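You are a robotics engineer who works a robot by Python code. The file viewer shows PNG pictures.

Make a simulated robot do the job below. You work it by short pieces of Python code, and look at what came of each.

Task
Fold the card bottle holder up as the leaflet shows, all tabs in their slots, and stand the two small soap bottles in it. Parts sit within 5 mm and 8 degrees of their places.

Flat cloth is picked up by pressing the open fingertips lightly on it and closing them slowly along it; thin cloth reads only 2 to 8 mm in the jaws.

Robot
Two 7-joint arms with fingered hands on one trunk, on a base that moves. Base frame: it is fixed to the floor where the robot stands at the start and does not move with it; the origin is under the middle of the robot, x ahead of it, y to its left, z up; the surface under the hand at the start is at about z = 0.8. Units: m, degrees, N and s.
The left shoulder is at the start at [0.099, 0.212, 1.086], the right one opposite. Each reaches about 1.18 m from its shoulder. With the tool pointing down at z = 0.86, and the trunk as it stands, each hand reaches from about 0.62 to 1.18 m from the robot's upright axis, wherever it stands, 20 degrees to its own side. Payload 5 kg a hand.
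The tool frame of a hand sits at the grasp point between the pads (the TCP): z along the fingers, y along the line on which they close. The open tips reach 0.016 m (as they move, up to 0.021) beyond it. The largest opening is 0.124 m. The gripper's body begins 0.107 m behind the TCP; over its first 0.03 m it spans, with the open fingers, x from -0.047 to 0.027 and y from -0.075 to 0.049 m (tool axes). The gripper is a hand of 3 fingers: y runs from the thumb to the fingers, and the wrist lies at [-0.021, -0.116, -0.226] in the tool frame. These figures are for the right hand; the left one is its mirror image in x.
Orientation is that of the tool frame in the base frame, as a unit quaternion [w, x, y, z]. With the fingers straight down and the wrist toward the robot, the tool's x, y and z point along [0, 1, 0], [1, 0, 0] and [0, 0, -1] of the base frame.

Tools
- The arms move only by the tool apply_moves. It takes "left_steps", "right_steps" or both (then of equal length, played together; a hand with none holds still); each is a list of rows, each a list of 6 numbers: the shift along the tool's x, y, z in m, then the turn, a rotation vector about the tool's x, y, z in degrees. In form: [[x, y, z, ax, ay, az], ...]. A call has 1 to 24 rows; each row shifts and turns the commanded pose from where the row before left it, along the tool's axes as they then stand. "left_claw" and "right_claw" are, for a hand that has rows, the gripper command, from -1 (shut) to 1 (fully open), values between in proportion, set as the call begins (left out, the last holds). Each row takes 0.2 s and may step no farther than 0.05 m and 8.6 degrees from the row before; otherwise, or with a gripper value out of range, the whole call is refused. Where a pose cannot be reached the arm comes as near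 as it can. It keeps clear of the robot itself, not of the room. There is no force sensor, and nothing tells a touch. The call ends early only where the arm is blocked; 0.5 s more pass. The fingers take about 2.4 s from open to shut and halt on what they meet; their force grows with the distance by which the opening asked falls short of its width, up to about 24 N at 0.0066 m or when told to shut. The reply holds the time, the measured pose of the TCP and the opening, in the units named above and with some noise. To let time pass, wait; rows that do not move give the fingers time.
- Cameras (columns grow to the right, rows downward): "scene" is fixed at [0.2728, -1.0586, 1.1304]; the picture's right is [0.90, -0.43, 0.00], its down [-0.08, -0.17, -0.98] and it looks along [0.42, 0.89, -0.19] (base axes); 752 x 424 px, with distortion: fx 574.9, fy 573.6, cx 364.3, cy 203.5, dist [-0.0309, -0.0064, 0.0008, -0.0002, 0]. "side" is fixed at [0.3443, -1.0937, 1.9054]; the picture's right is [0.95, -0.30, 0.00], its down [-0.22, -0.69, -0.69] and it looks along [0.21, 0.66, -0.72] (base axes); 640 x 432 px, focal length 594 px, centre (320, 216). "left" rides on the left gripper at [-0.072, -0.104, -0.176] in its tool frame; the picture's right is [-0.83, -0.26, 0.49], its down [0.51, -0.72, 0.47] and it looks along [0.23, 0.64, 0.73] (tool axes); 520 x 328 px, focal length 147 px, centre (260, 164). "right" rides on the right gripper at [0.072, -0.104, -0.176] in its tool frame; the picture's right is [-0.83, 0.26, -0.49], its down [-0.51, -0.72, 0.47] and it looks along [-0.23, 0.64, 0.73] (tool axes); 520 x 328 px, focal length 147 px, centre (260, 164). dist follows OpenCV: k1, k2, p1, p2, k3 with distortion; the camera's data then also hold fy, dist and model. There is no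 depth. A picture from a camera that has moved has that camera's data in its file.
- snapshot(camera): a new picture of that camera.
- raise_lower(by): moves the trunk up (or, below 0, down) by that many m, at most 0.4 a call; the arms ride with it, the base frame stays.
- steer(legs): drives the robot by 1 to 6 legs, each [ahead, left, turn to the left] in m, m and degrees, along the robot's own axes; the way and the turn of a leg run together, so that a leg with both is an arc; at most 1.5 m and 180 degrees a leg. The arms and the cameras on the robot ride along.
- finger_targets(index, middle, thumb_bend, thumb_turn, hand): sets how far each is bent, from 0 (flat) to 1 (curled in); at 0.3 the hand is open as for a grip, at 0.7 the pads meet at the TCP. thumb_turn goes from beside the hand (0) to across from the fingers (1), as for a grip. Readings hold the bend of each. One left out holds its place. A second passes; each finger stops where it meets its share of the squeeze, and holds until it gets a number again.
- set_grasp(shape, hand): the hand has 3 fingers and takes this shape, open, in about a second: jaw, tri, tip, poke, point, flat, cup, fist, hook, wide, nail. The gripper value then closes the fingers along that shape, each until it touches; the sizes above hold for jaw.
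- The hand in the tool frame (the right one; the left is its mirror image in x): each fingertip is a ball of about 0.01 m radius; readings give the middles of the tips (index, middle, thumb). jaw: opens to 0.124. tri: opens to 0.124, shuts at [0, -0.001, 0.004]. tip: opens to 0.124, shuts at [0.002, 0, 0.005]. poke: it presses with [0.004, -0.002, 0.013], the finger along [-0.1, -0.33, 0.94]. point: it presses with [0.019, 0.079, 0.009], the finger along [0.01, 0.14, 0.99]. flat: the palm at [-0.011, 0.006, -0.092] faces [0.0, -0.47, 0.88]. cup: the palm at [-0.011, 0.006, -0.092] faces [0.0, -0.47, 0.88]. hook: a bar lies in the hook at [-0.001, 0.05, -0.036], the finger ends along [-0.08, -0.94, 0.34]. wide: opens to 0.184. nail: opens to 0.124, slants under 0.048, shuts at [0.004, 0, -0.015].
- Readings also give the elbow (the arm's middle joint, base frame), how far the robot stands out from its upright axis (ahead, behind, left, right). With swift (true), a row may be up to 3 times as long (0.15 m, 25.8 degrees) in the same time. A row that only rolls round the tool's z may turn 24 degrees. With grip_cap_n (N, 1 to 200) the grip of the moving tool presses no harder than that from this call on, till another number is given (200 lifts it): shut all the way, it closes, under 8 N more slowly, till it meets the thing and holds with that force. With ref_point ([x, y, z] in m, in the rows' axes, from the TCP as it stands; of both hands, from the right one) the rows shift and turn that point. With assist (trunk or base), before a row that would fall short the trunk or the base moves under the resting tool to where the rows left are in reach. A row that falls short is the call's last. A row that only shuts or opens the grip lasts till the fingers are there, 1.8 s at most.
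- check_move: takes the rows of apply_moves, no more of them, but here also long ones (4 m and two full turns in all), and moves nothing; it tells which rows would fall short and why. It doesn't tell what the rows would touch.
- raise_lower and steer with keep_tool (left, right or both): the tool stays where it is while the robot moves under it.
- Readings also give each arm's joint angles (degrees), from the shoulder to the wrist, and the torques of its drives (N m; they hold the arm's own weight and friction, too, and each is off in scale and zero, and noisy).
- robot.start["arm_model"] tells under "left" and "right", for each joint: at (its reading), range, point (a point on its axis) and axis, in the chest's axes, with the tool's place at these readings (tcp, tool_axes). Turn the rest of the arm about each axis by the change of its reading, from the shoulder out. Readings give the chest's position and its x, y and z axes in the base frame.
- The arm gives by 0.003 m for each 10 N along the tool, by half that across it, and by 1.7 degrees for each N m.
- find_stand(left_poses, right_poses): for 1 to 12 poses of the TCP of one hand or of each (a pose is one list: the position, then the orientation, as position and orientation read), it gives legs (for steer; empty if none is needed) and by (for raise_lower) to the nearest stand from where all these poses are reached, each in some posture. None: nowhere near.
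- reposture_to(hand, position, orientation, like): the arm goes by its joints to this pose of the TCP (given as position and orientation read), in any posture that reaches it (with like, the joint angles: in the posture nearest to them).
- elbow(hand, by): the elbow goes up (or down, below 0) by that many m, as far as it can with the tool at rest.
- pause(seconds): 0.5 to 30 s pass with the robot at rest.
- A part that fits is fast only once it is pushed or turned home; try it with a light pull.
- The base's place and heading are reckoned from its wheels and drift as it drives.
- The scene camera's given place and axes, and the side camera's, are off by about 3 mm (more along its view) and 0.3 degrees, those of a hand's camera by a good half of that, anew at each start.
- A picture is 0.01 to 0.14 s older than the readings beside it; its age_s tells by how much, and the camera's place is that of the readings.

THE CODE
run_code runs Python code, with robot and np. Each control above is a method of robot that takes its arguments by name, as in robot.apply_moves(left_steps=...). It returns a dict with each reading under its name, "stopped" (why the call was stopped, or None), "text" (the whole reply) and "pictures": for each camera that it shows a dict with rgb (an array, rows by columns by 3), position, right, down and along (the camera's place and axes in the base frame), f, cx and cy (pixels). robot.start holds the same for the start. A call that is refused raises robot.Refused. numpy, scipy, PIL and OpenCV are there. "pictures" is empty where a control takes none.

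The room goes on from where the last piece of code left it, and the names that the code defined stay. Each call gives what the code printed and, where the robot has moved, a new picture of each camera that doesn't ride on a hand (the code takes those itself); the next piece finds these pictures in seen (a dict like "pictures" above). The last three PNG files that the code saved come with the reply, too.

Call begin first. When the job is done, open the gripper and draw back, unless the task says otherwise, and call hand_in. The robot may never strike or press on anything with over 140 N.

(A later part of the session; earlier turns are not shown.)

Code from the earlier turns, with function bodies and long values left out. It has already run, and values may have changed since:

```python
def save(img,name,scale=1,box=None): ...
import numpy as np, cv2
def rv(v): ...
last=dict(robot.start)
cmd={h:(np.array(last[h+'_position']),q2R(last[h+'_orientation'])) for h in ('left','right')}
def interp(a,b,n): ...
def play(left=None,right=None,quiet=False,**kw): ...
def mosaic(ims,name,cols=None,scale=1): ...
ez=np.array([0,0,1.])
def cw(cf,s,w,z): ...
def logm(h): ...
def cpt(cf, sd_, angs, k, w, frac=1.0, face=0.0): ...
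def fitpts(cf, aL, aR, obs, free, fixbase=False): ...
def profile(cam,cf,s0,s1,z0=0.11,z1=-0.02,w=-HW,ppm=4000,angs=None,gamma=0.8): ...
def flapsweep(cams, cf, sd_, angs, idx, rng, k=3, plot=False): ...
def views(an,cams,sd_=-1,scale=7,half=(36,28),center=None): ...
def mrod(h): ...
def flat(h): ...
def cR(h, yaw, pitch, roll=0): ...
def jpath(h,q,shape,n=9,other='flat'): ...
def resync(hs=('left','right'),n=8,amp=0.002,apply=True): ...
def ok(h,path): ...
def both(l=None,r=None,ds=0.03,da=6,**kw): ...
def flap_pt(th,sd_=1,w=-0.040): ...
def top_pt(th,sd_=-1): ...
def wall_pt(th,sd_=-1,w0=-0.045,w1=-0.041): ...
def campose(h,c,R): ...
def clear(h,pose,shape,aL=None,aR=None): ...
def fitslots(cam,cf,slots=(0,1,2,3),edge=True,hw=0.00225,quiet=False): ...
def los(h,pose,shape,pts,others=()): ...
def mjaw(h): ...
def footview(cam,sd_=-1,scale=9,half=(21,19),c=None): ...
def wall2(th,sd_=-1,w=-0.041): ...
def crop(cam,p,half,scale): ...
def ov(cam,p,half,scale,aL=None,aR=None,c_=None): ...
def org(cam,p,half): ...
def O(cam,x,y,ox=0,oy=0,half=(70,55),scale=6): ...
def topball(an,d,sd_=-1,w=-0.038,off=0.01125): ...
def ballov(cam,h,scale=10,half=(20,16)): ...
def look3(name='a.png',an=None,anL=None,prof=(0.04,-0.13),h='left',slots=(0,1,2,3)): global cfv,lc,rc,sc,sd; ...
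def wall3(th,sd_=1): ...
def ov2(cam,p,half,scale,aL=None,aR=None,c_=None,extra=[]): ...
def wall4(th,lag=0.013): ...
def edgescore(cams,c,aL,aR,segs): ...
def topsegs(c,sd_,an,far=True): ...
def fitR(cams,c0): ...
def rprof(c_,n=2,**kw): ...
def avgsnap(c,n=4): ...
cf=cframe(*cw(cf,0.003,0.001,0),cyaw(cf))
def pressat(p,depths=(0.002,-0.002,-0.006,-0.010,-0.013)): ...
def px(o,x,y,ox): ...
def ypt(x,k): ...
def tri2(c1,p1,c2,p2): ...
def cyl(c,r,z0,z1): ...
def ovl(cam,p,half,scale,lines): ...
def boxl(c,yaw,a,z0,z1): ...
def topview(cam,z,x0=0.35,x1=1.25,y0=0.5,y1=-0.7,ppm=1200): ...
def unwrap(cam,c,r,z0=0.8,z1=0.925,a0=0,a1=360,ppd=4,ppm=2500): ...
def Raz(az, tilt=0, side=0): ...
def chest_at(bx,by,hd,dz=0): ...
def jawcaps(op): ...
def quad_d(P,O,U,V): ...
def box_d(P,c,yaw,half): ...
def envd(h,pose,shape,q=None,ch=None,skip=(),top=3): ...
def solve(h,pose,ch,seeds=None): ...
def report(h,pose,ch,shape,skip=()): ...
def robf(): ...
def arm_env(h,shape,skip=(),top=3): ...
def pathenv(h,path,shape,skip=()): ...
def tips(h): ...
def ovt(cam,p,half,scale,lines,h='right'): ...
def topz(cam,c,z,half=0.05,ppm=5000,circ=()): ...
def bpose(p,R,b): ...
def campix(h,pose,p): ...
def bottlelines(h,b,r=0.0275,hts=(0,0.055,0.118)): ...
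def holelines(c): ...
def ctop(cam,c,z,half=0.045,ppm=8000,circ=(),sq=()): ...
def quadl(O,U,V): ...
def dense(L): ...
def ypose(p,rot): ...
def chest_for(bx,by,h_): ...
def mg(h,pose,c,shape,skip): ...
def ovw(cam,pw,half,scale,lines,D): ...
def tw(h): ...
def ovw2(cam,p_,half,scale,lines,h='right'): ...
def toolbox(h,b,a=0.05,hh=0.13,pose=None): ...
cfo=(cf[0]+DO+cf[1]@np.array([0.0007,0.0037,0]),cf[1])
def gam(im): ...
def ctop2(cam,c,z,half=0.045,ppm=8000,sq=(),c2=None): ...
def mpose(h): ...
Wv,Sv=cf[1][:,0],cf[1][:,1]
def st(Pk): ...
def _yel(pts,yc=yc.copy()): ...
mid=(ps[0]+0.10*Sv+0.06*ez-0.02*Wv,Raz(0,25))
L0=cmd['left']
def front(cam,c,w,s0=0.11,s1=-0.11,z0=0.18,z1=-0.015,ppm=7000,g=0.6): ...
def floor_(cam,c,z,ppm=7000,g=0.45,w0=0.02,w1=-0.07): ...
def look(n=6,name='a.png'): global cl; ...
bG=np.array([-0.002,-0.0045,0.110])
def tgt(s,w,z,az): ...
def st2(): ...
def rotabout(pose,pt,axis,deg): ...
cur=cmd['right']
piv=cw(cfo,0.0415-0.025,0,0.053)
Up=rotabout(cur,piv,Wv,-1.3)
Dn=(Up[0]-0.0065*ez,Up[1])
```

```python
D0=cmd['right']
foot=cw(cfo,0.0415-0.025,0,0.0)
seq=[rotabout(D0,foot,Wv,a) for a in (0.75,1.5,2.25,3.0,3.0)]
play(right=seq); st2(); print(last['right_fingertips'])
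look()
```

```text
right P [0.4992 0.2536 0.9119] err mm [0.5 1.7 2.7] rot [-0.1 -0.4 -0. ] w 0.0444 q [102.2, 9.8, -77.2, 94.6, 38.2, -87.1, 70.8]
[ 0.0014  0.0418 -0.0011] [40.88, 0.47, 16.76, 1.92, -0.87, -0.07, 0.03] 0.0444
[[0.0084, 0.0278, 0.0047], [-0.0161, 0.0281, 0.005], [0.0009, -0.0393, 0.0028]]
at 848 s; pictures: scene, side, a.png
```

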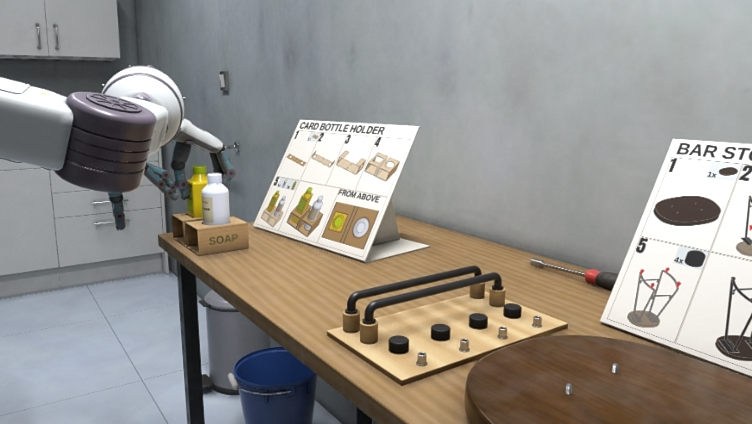

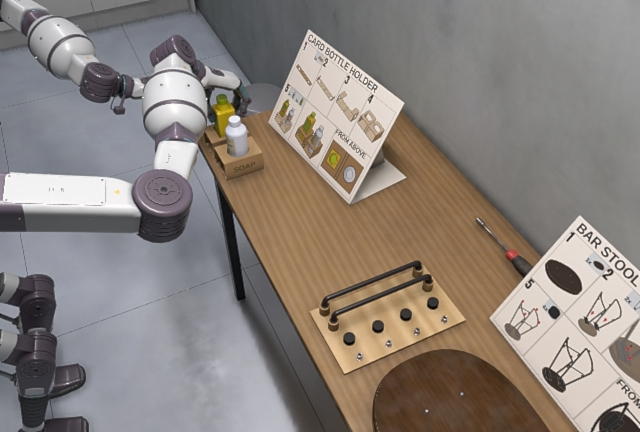

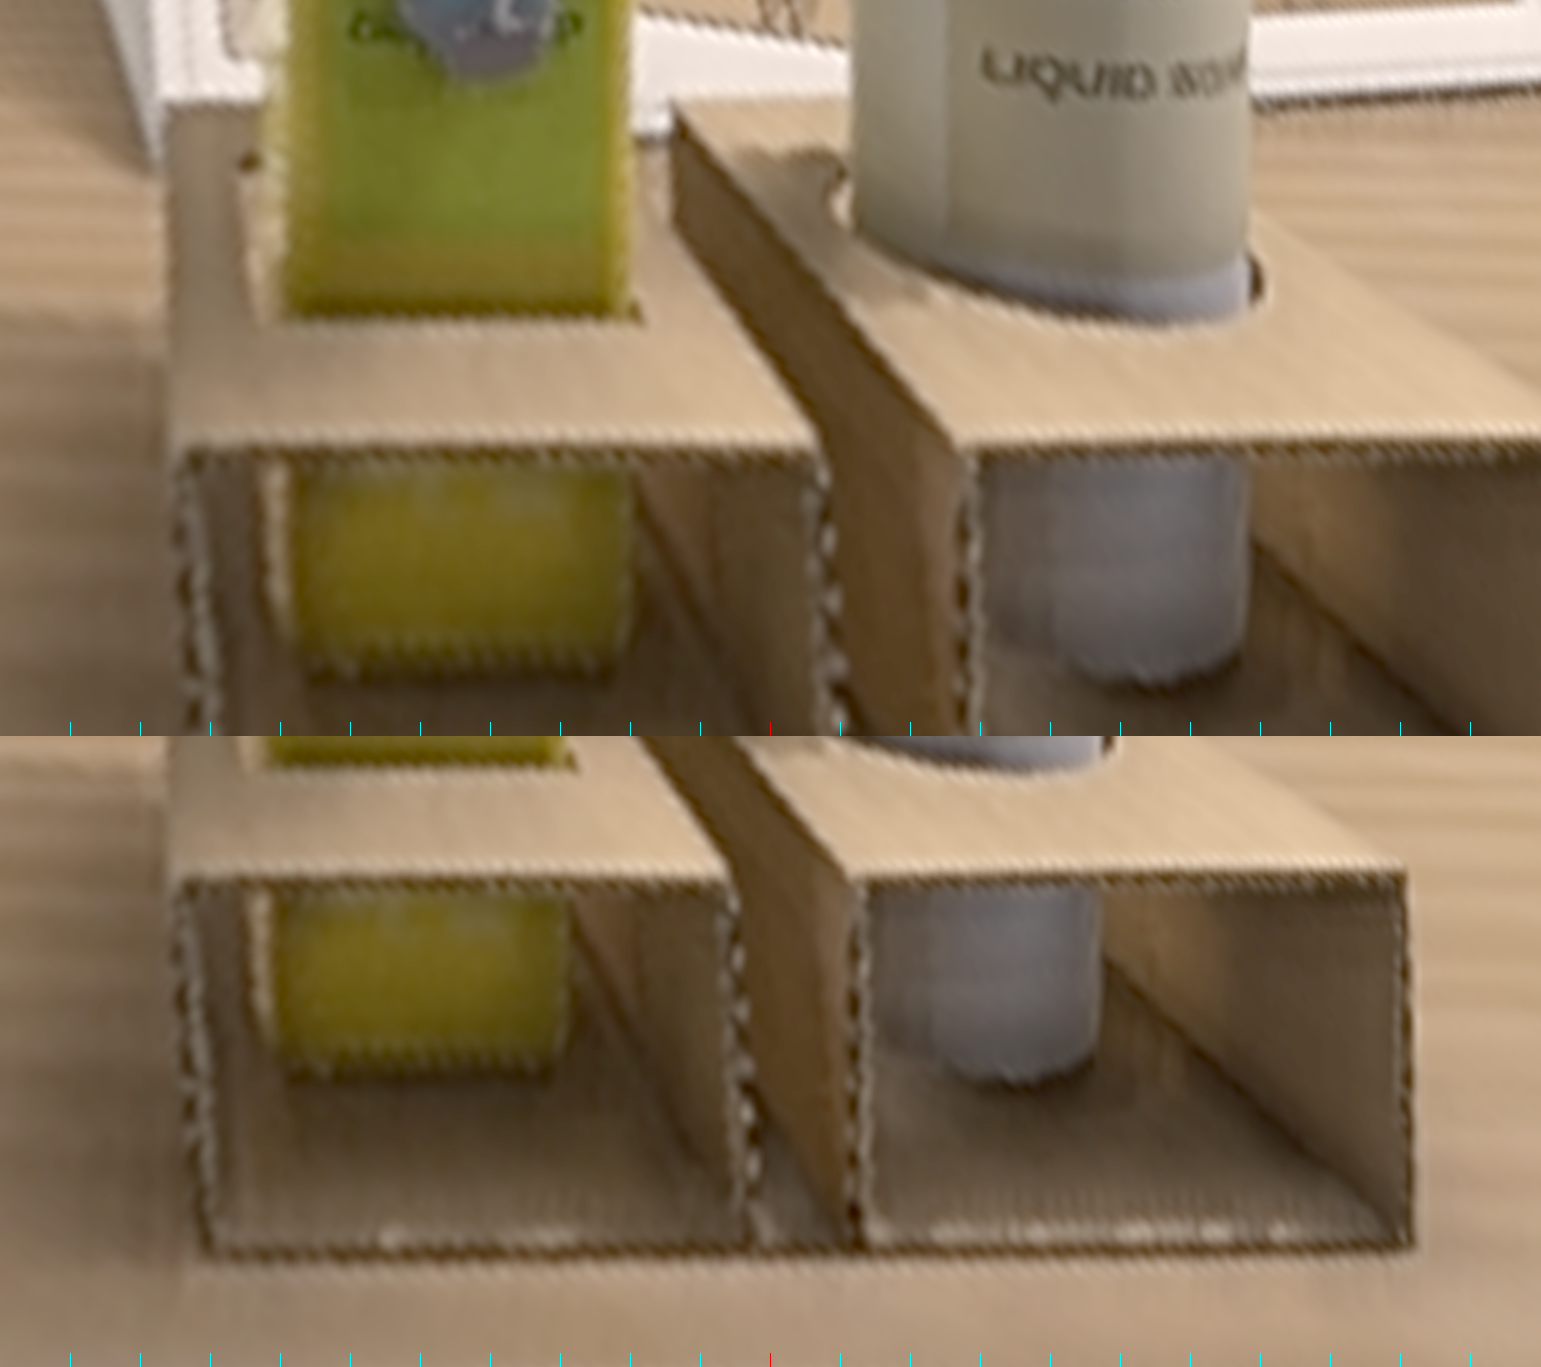

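```python
Pm,Rm=mpose('right')
Rel=(cmd['right'][0]+0.0015*ez+0.001*Sv,cmd['right'][1])
play(right=[Rel,Rel]); st2()
cl=avgsnap('left',8); cr=avgsnap('right',6)
cfo2=(cfo[0]-0.0052*Sv,cfo[1])
save(np.vstack([floor_(cl,cfo2,0.0),front(cl,cfo2,-0.0245,z0=0.13,z1=-0.005)]),'a.png')
c0=cw(cfo2,0.0505,0,0.0545)
mosaic([ctop2(cr,c0,0.8575,0.07,5000,(0.055,)),ctop2(cr,c0,0.803+0.129,0.07,5000,(0.05,))],'b.png')
```

```text
right P [0.4987 0.2545 0.9127] err mm [0.2 1.6 2. ] rot [-0.1 -0.2 -0.1] w 0.0448 q [102.2, 9.8, -77.1, 94.5, 38.3, -87.1, 70.8]
[ 0.0007  0.0428 -0.0003] [43.0, -0.19, 18.3, 1.41, -1.14, 0.27, 0.07] 0.0448
at 849 s; pictures: scene, side, a.png, b.png
```

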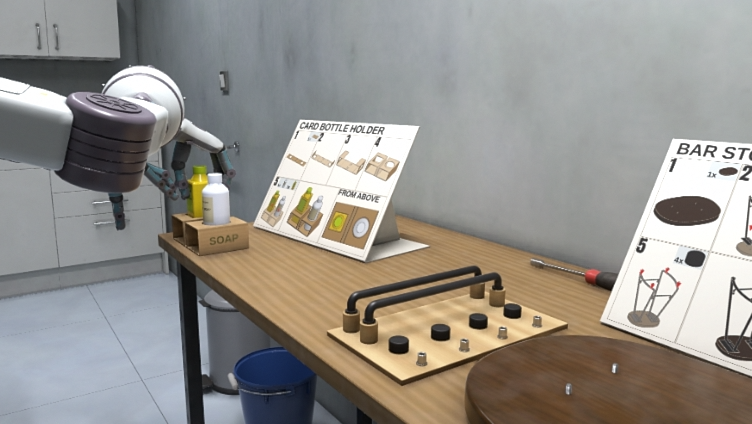

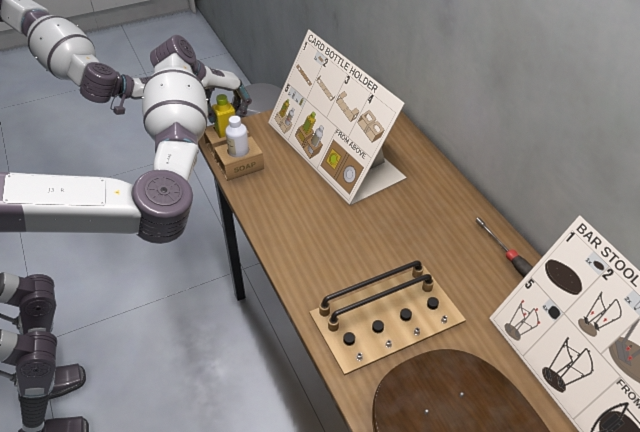

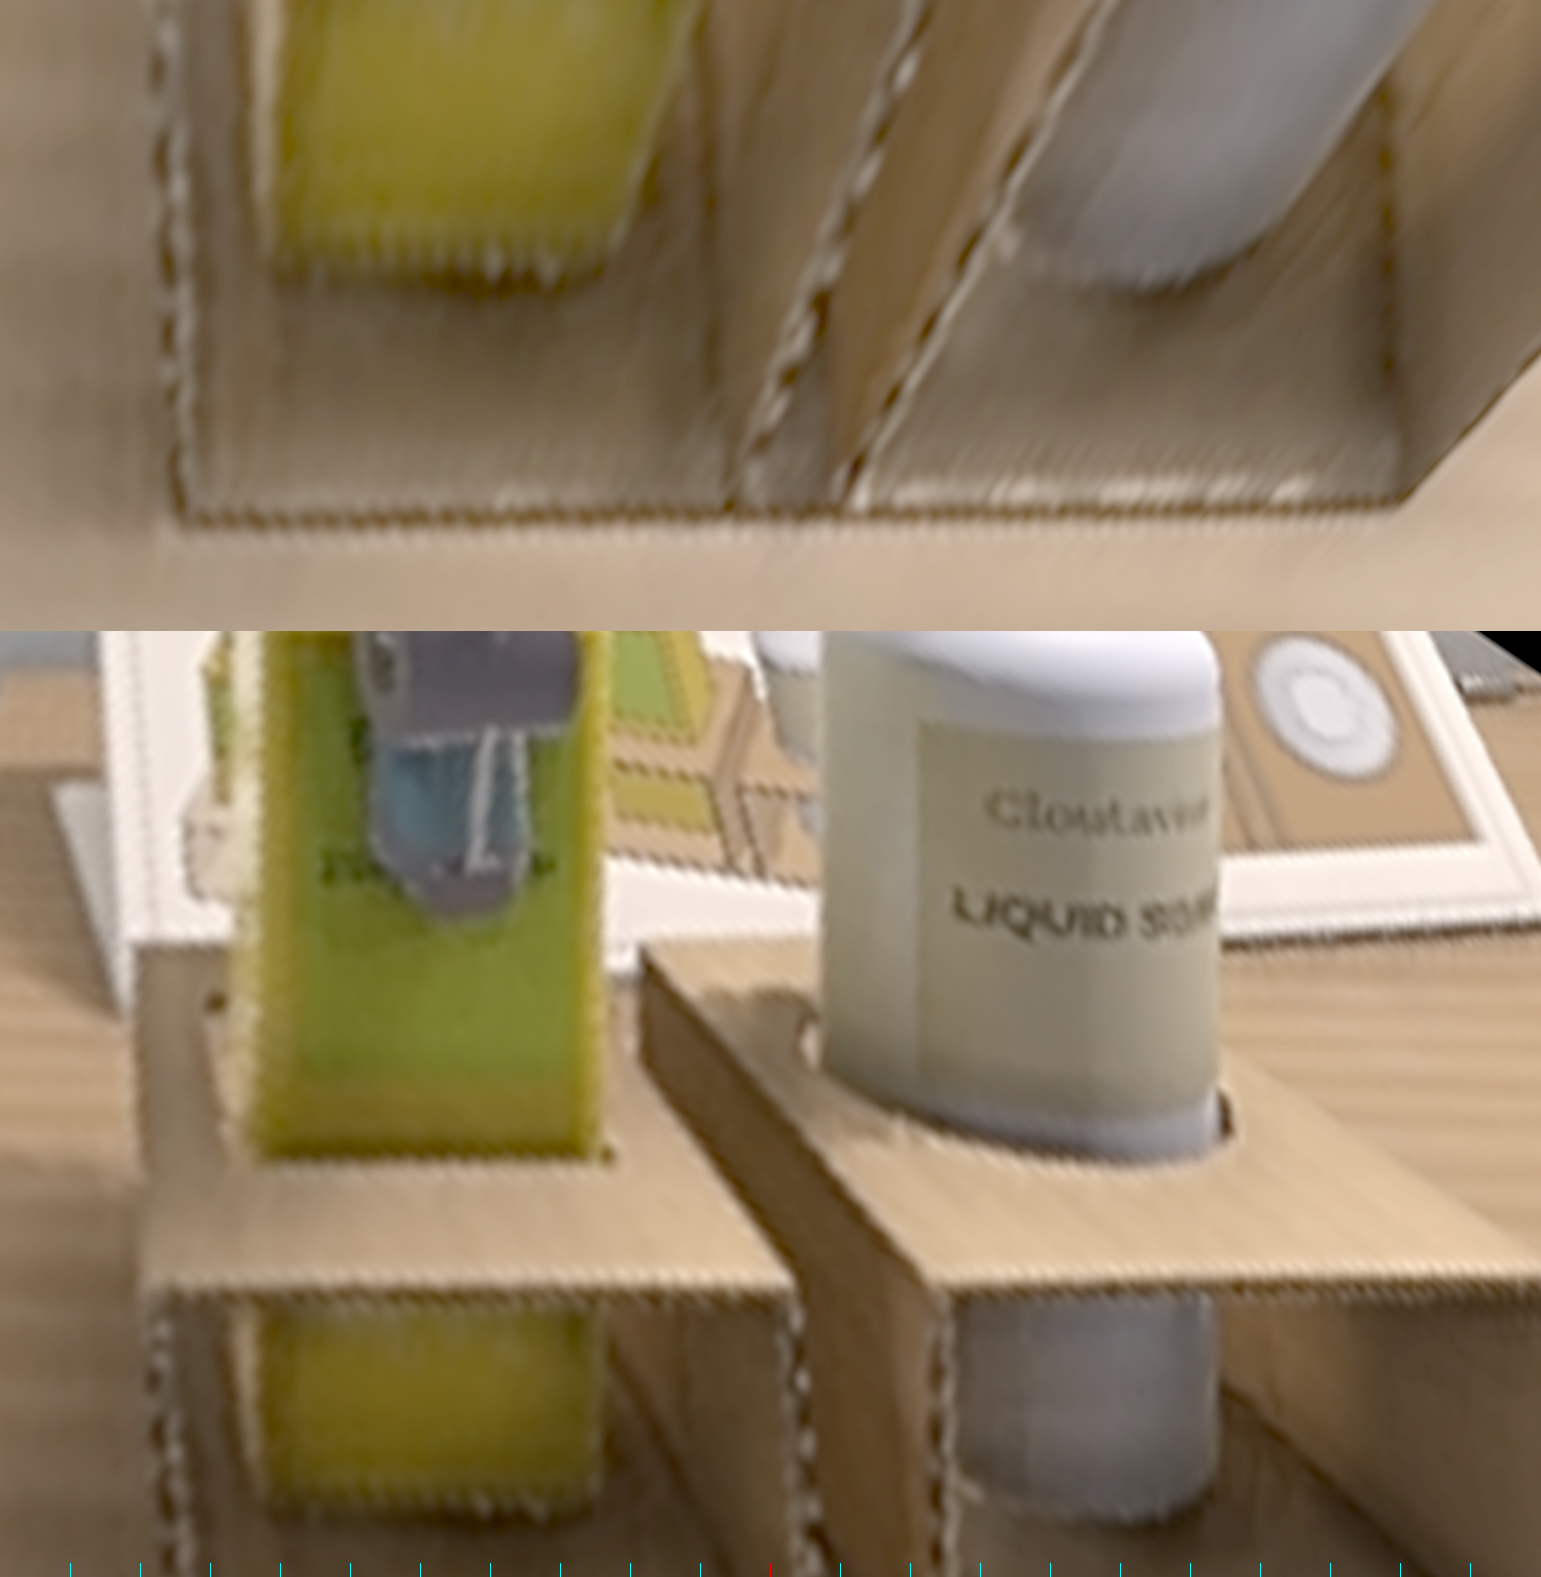

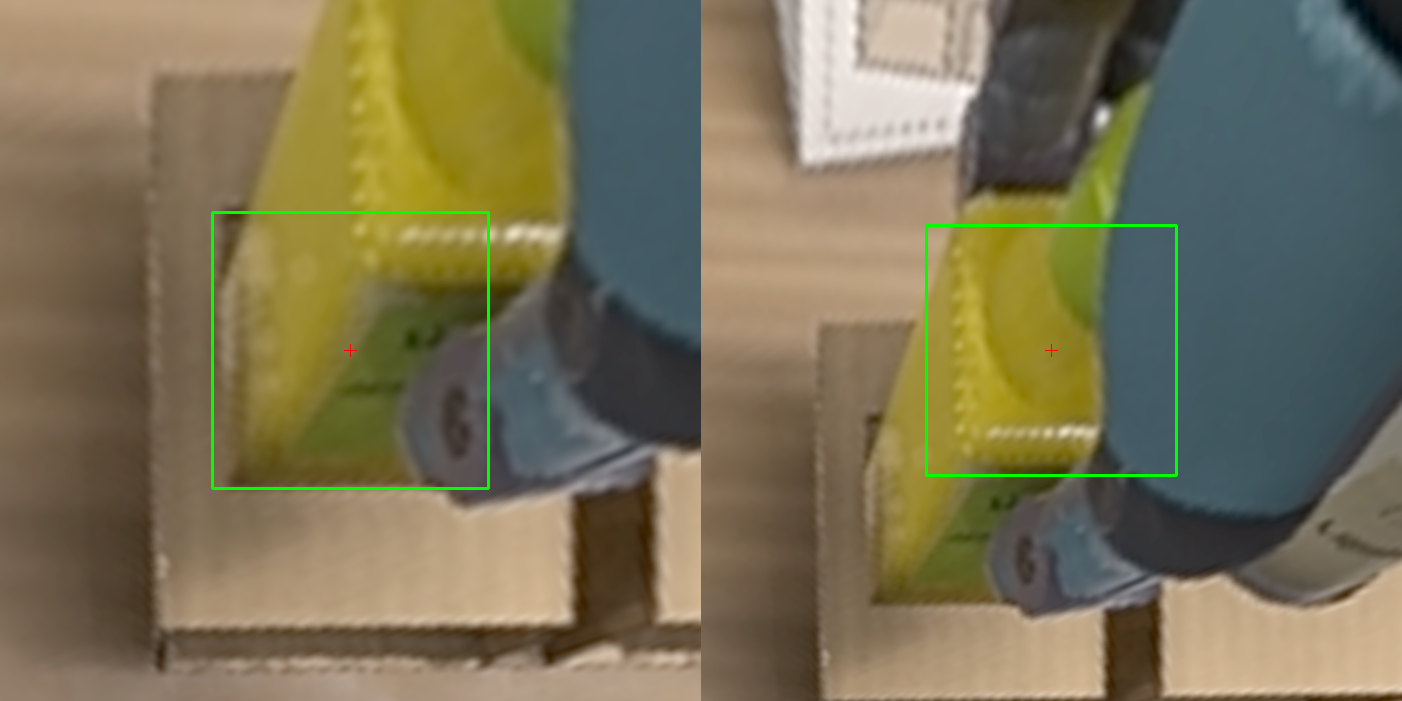

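```python
Rel=(cmd['right'][0]+0.001*ez+0.001*Sv,cmd['right'][1])
play(right=[Rel]*3,right_claw=-0.1)
play(right=[Rel]*4,right_claw=0.4)
Uq=(Rel[0]+0.105*ez,Rel[1])
path=interp(cmd['right'],Uq,8); ok('right',path); play(right=path+[Uq])
cl=avgsnap('left',10); cr=avgsnap('right',8)
cfo2=(cfo[0]-0.0075*Sv+0.0008*Wv,cfo[1])
save(np.vstack([floor_(cl,cfo2,0.0),front(cl,cfo2,-0.055,z0=0.075)]),'a.png')
save(front(cl,cfo2,-0.0245),'b.png')
c0=cw(cfo2,0.0505,0,0.0545)
mosaic([ctop2(cr,c0,0.8575,0.06,5000,(0.055,)),ctop2(cr,c0,0.803+0.129,0.06,5000,(0.05,)),ctop(cr,c0,0.803+0.165,0.06,5000,circ=(0.014,))],'c.png')
```

```text
right P [0.4987 0.2543 0.913 ] err mm [0.3 0.4 1.3] rot [-0.1 -0.2 -0. ] w 0.0531 q [102.3, 9.7, -77.0, 94.4, 38.3, -87.1, 70.7]
right P [0.4987 0.2544 0.9129] err mm [0.3 0.5 1.2] rot [-0.1 -0.2 -0. ] w 0.0856 q [102.3, 9.7, -77.0, 94.4, 38.3, -87.1, 70.7]
right P [0.498  0.2544 1.0183] err mm [-0.4  0.5  1.6] rot [ 0.  -0.2 -0. ] w 0.0856 q [109.2, 8.8, -72.5, 95.0, 45.1, -92.9, 69.0]
at 854 s; pictures: scene, side, a.png, b.png, c.png
```

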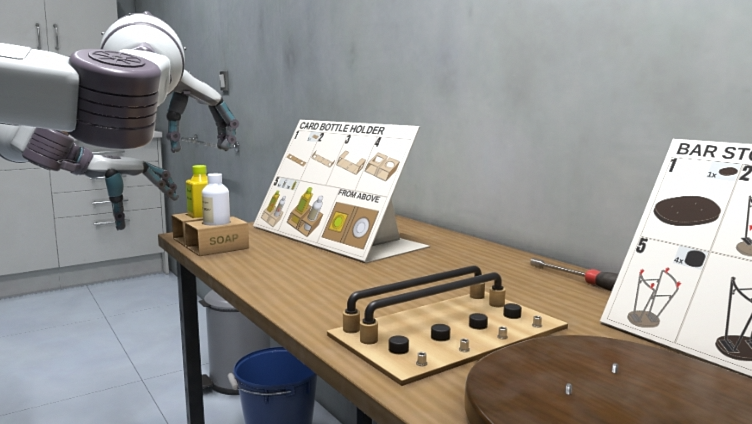

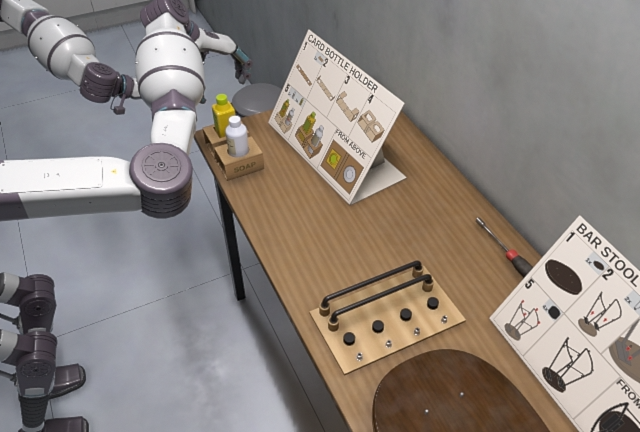

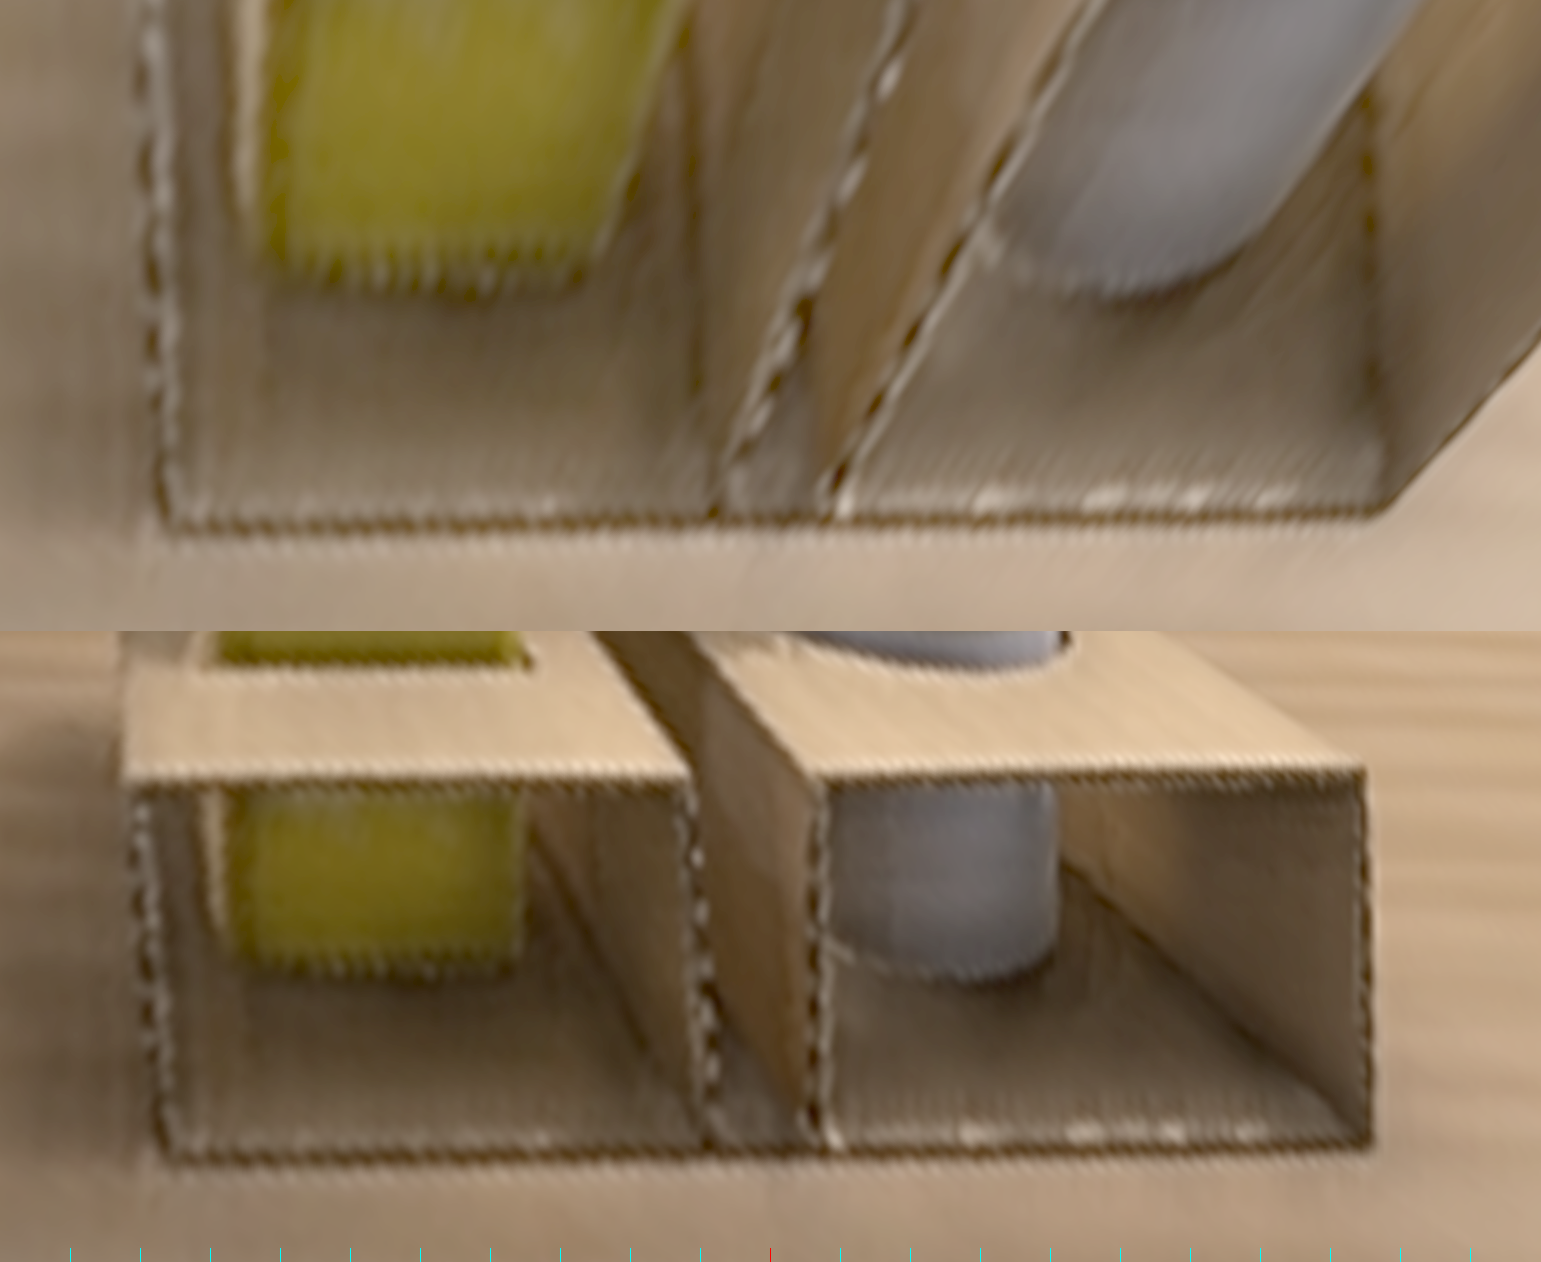

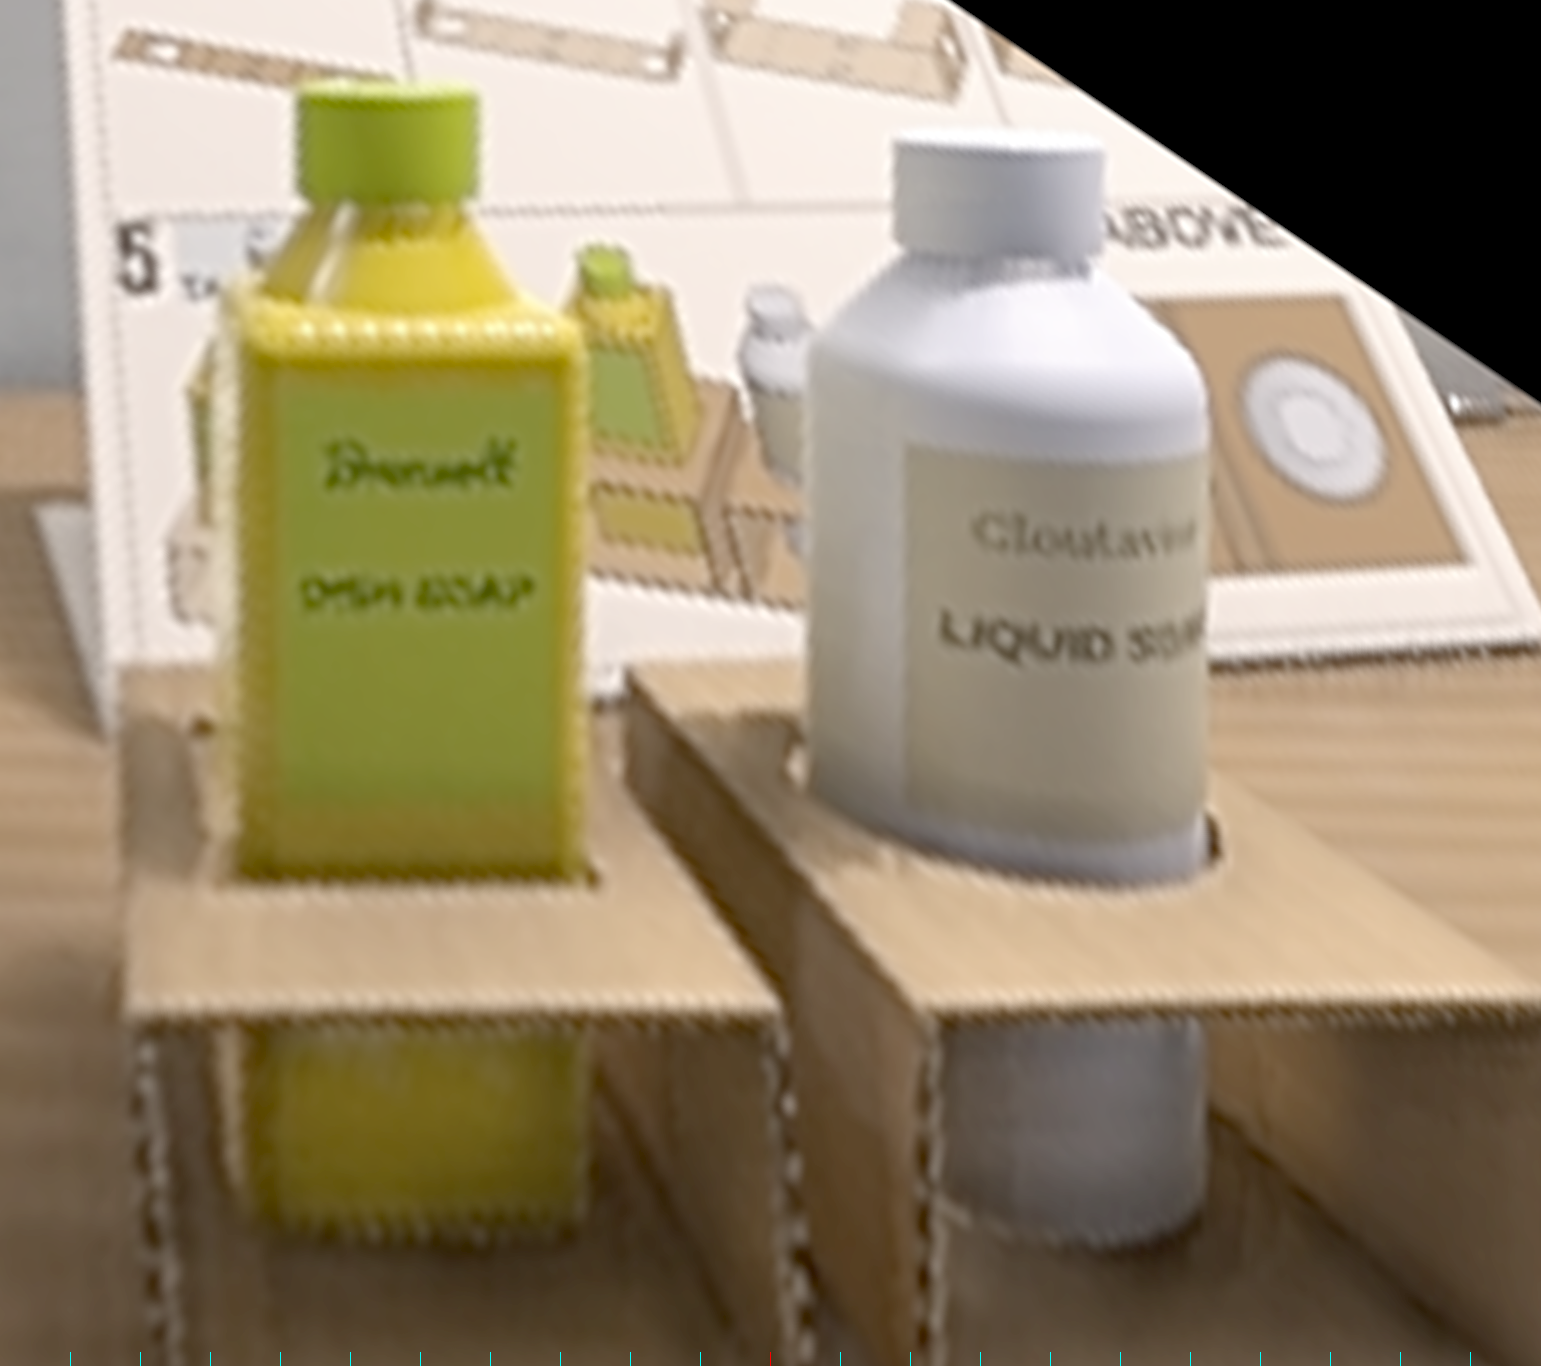

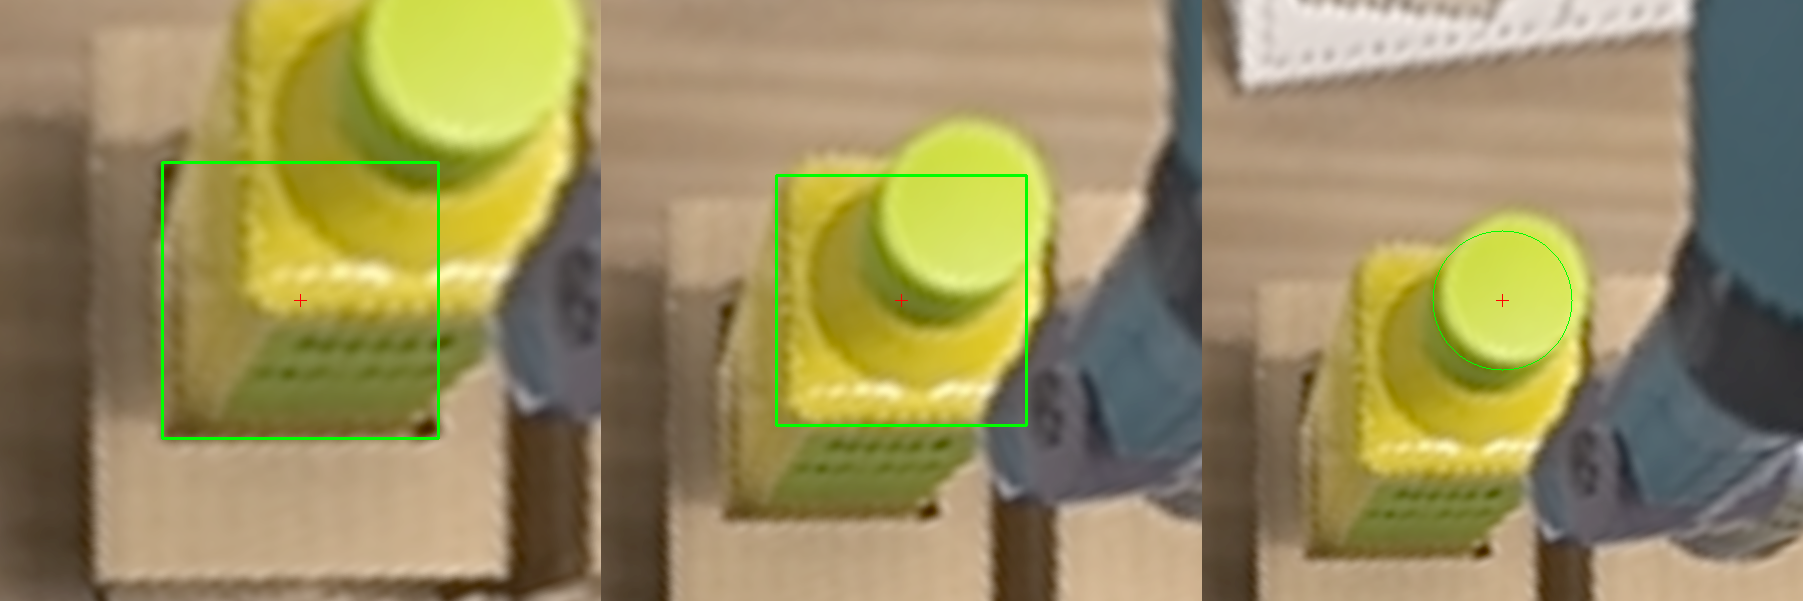

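```python
V1=(Uq[0]+0.025*ez-0.02*Sv-0.01*Wv,Raz(11,5))
V2=(cw(cfo,-0.13,-0.02,0.25),Raz(15,12))
V3=(np.array([0.48,-0.30,1.10]),Raz(20,25))
path=interp(cmd['right'],V1,3)+interp(V1,V2,6); pathb=interp(V2,V3,12)
print([(r_[0][0],r_[1],r_[2]) for r_ in pathenv('right',path+pathb,'jaw90')])
ok('right',path+pathb)
play(right=path)
cr3=avgsnap('right',8)
play(right=pathb,right_claw=1)
pl=interp(cmd['left'],mid,6)+interp(mid,L0,10)
print([(r_[0][0],r_[1],r_[2]) for r_ in pathenv('left',pl,'jaw124')])
ok('left',pl); play(left=pl)
robot.pause(seconds=5)
cs=avgsnap('scene',6); cd=avgsnap('side',6)
cc=cw(cf,0,0,0.06)
mosaic([gam(crop(cs,cc,(60,60),6)),gam(crop(cd,cc,(60,60),6))],'a.png')
save(gam(crop(cr3,cw(cfo2,0,0,0.06),(90,70),6)),'b.png')
s0=robot.start['pictures']['side']['rgb'] if 'pictures' in robot.start and 'side' in robot.start['pictures'] else None
if s0 is not None: save(np.hstack([s0,cd['rgb']]),'c.png',1)
```

```text
[(43, 22, 0.0), (52, 22, 0.0), (60, 22, 0.0), (69, 23, 0.0), (72, 24, 0.0), (72, 25, 0.0), (74, 27, 0.0), (82, 28, 0.0), (94, 28, 0.0), (111, 26, 0.0), (133, 24, 0.0), (158, 22, 0.0), (186, 21, 0.0), (214, 20, 0.0), (243, 19, 0.0), (250, 19, 0.0), (254, 19, 0.0), (258, 20, 0.0), (247, 20, 0.0), (238, 22, 0.0), (232, 23, 0.0)]
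right P [0.4976 0.0837 1.0541] err mm [0.  2.9 1.1] rot [ 0.4 -0.2  0.1] w 0.0856 q [107.9, 31.8, -69.5, 115.4, 42.2, -84.0, 61.8]
right P [ 0.4813 -0.3001  1.097 ] err mm [ 1.3 -0.1 -3. ] rot [ 0.  -0.1 -0.1] w 0.1186 q [99.6, 80.7, -61.3, 120.6, 65.1, -41.5, 29.9]
[(85, 8, 0.0), (97, 8, 0.0), (107, 8, 0.0), (117, 8, 0.0), (127, 8, 0.0), (137, 8, 0.0), (149, 10, 0.0), (161, 13, 0.0), (174, 16, 0.0), (189, 19, 0.0), (205, 23, 0.0), (222, 27, 0.0), (240, 28, 0.0), (259, 23, 0.0), (279, 20, 0.0), (299, 18, 0.0)]
left P [0.3598 0.6156 1.081 ] err mm [-1.2  0.1  0.9] rot [-0.4 -0.1  0.2] w 0.1208 q [96.1, 99.8, -66.1, 98.3, 147.6, -51.7, -65.8]
at 869 s; pictures: scene, side, a.png, b.png, c.png
```

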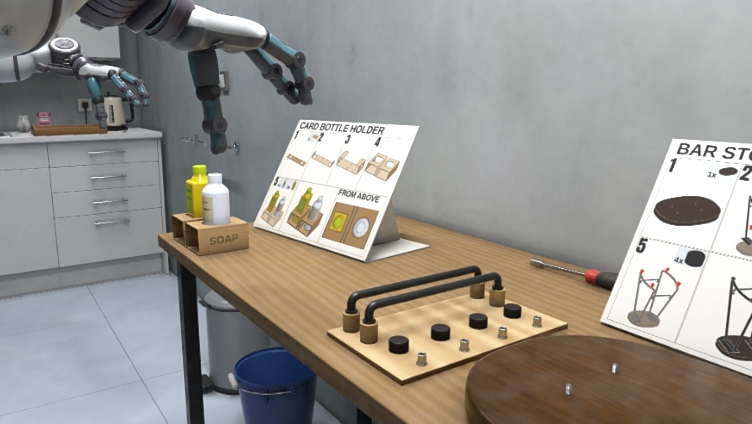

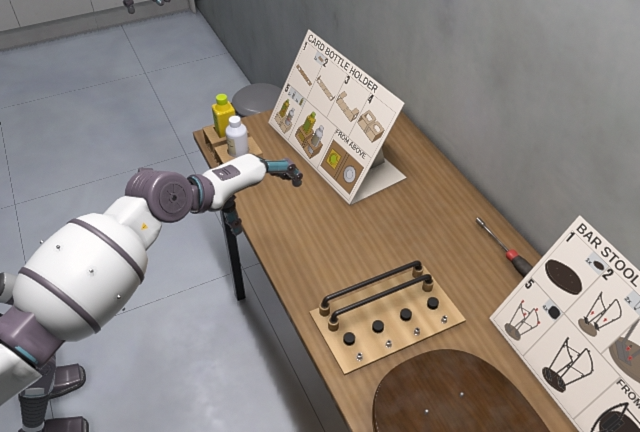

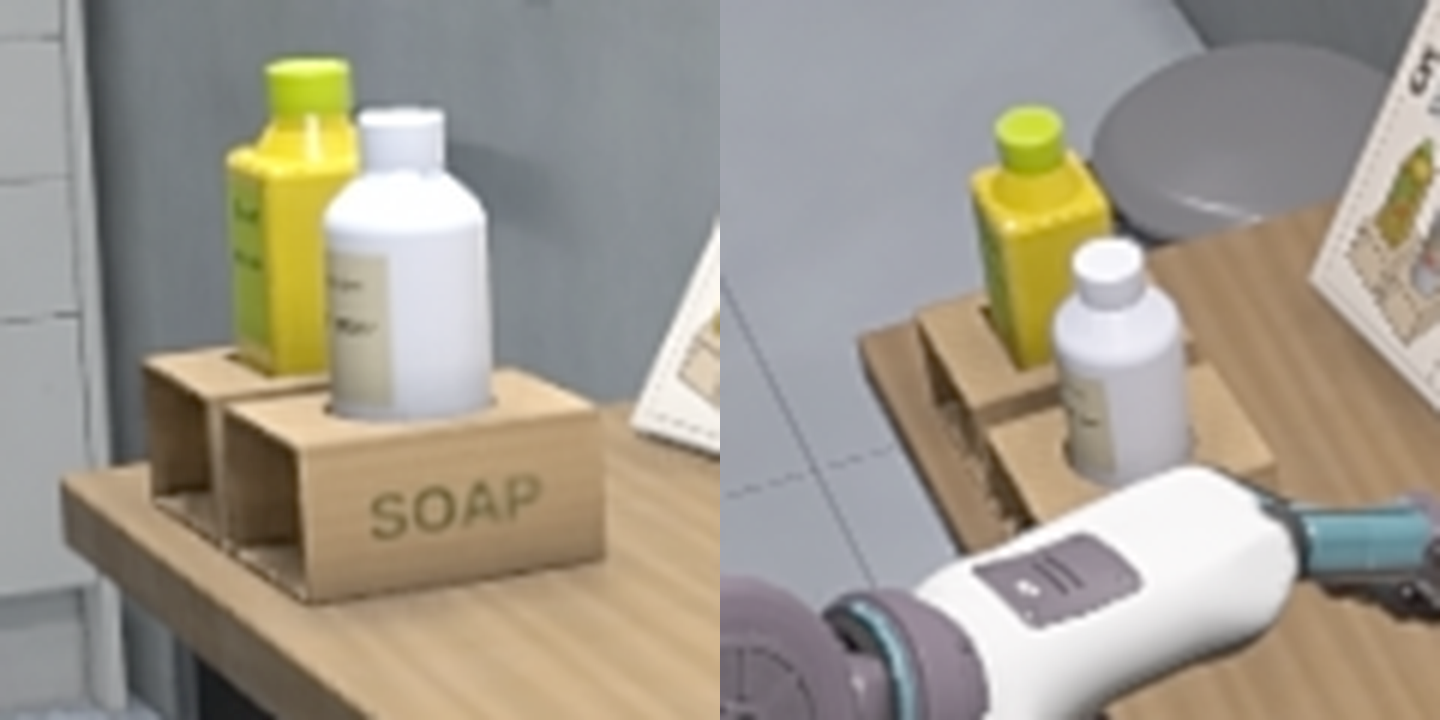

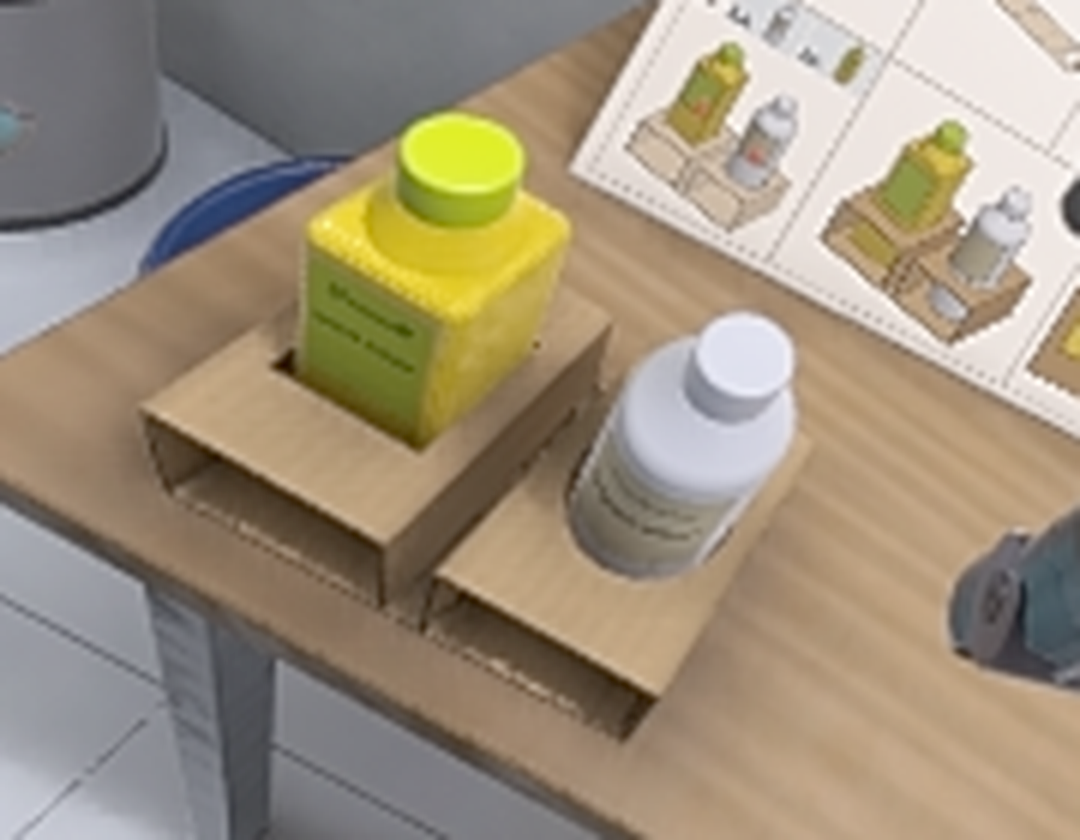

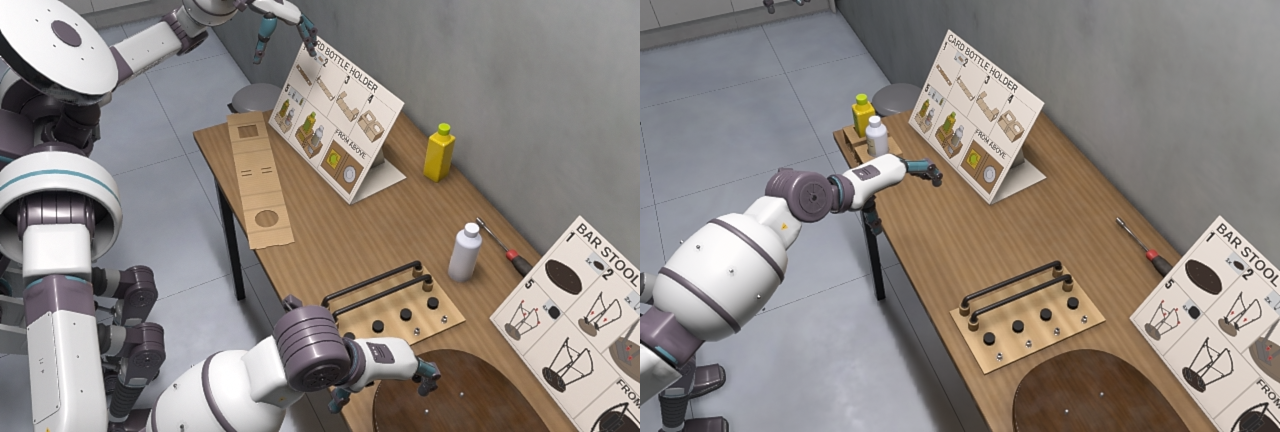

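Request:
hand_in()

```text
Handed in.
```

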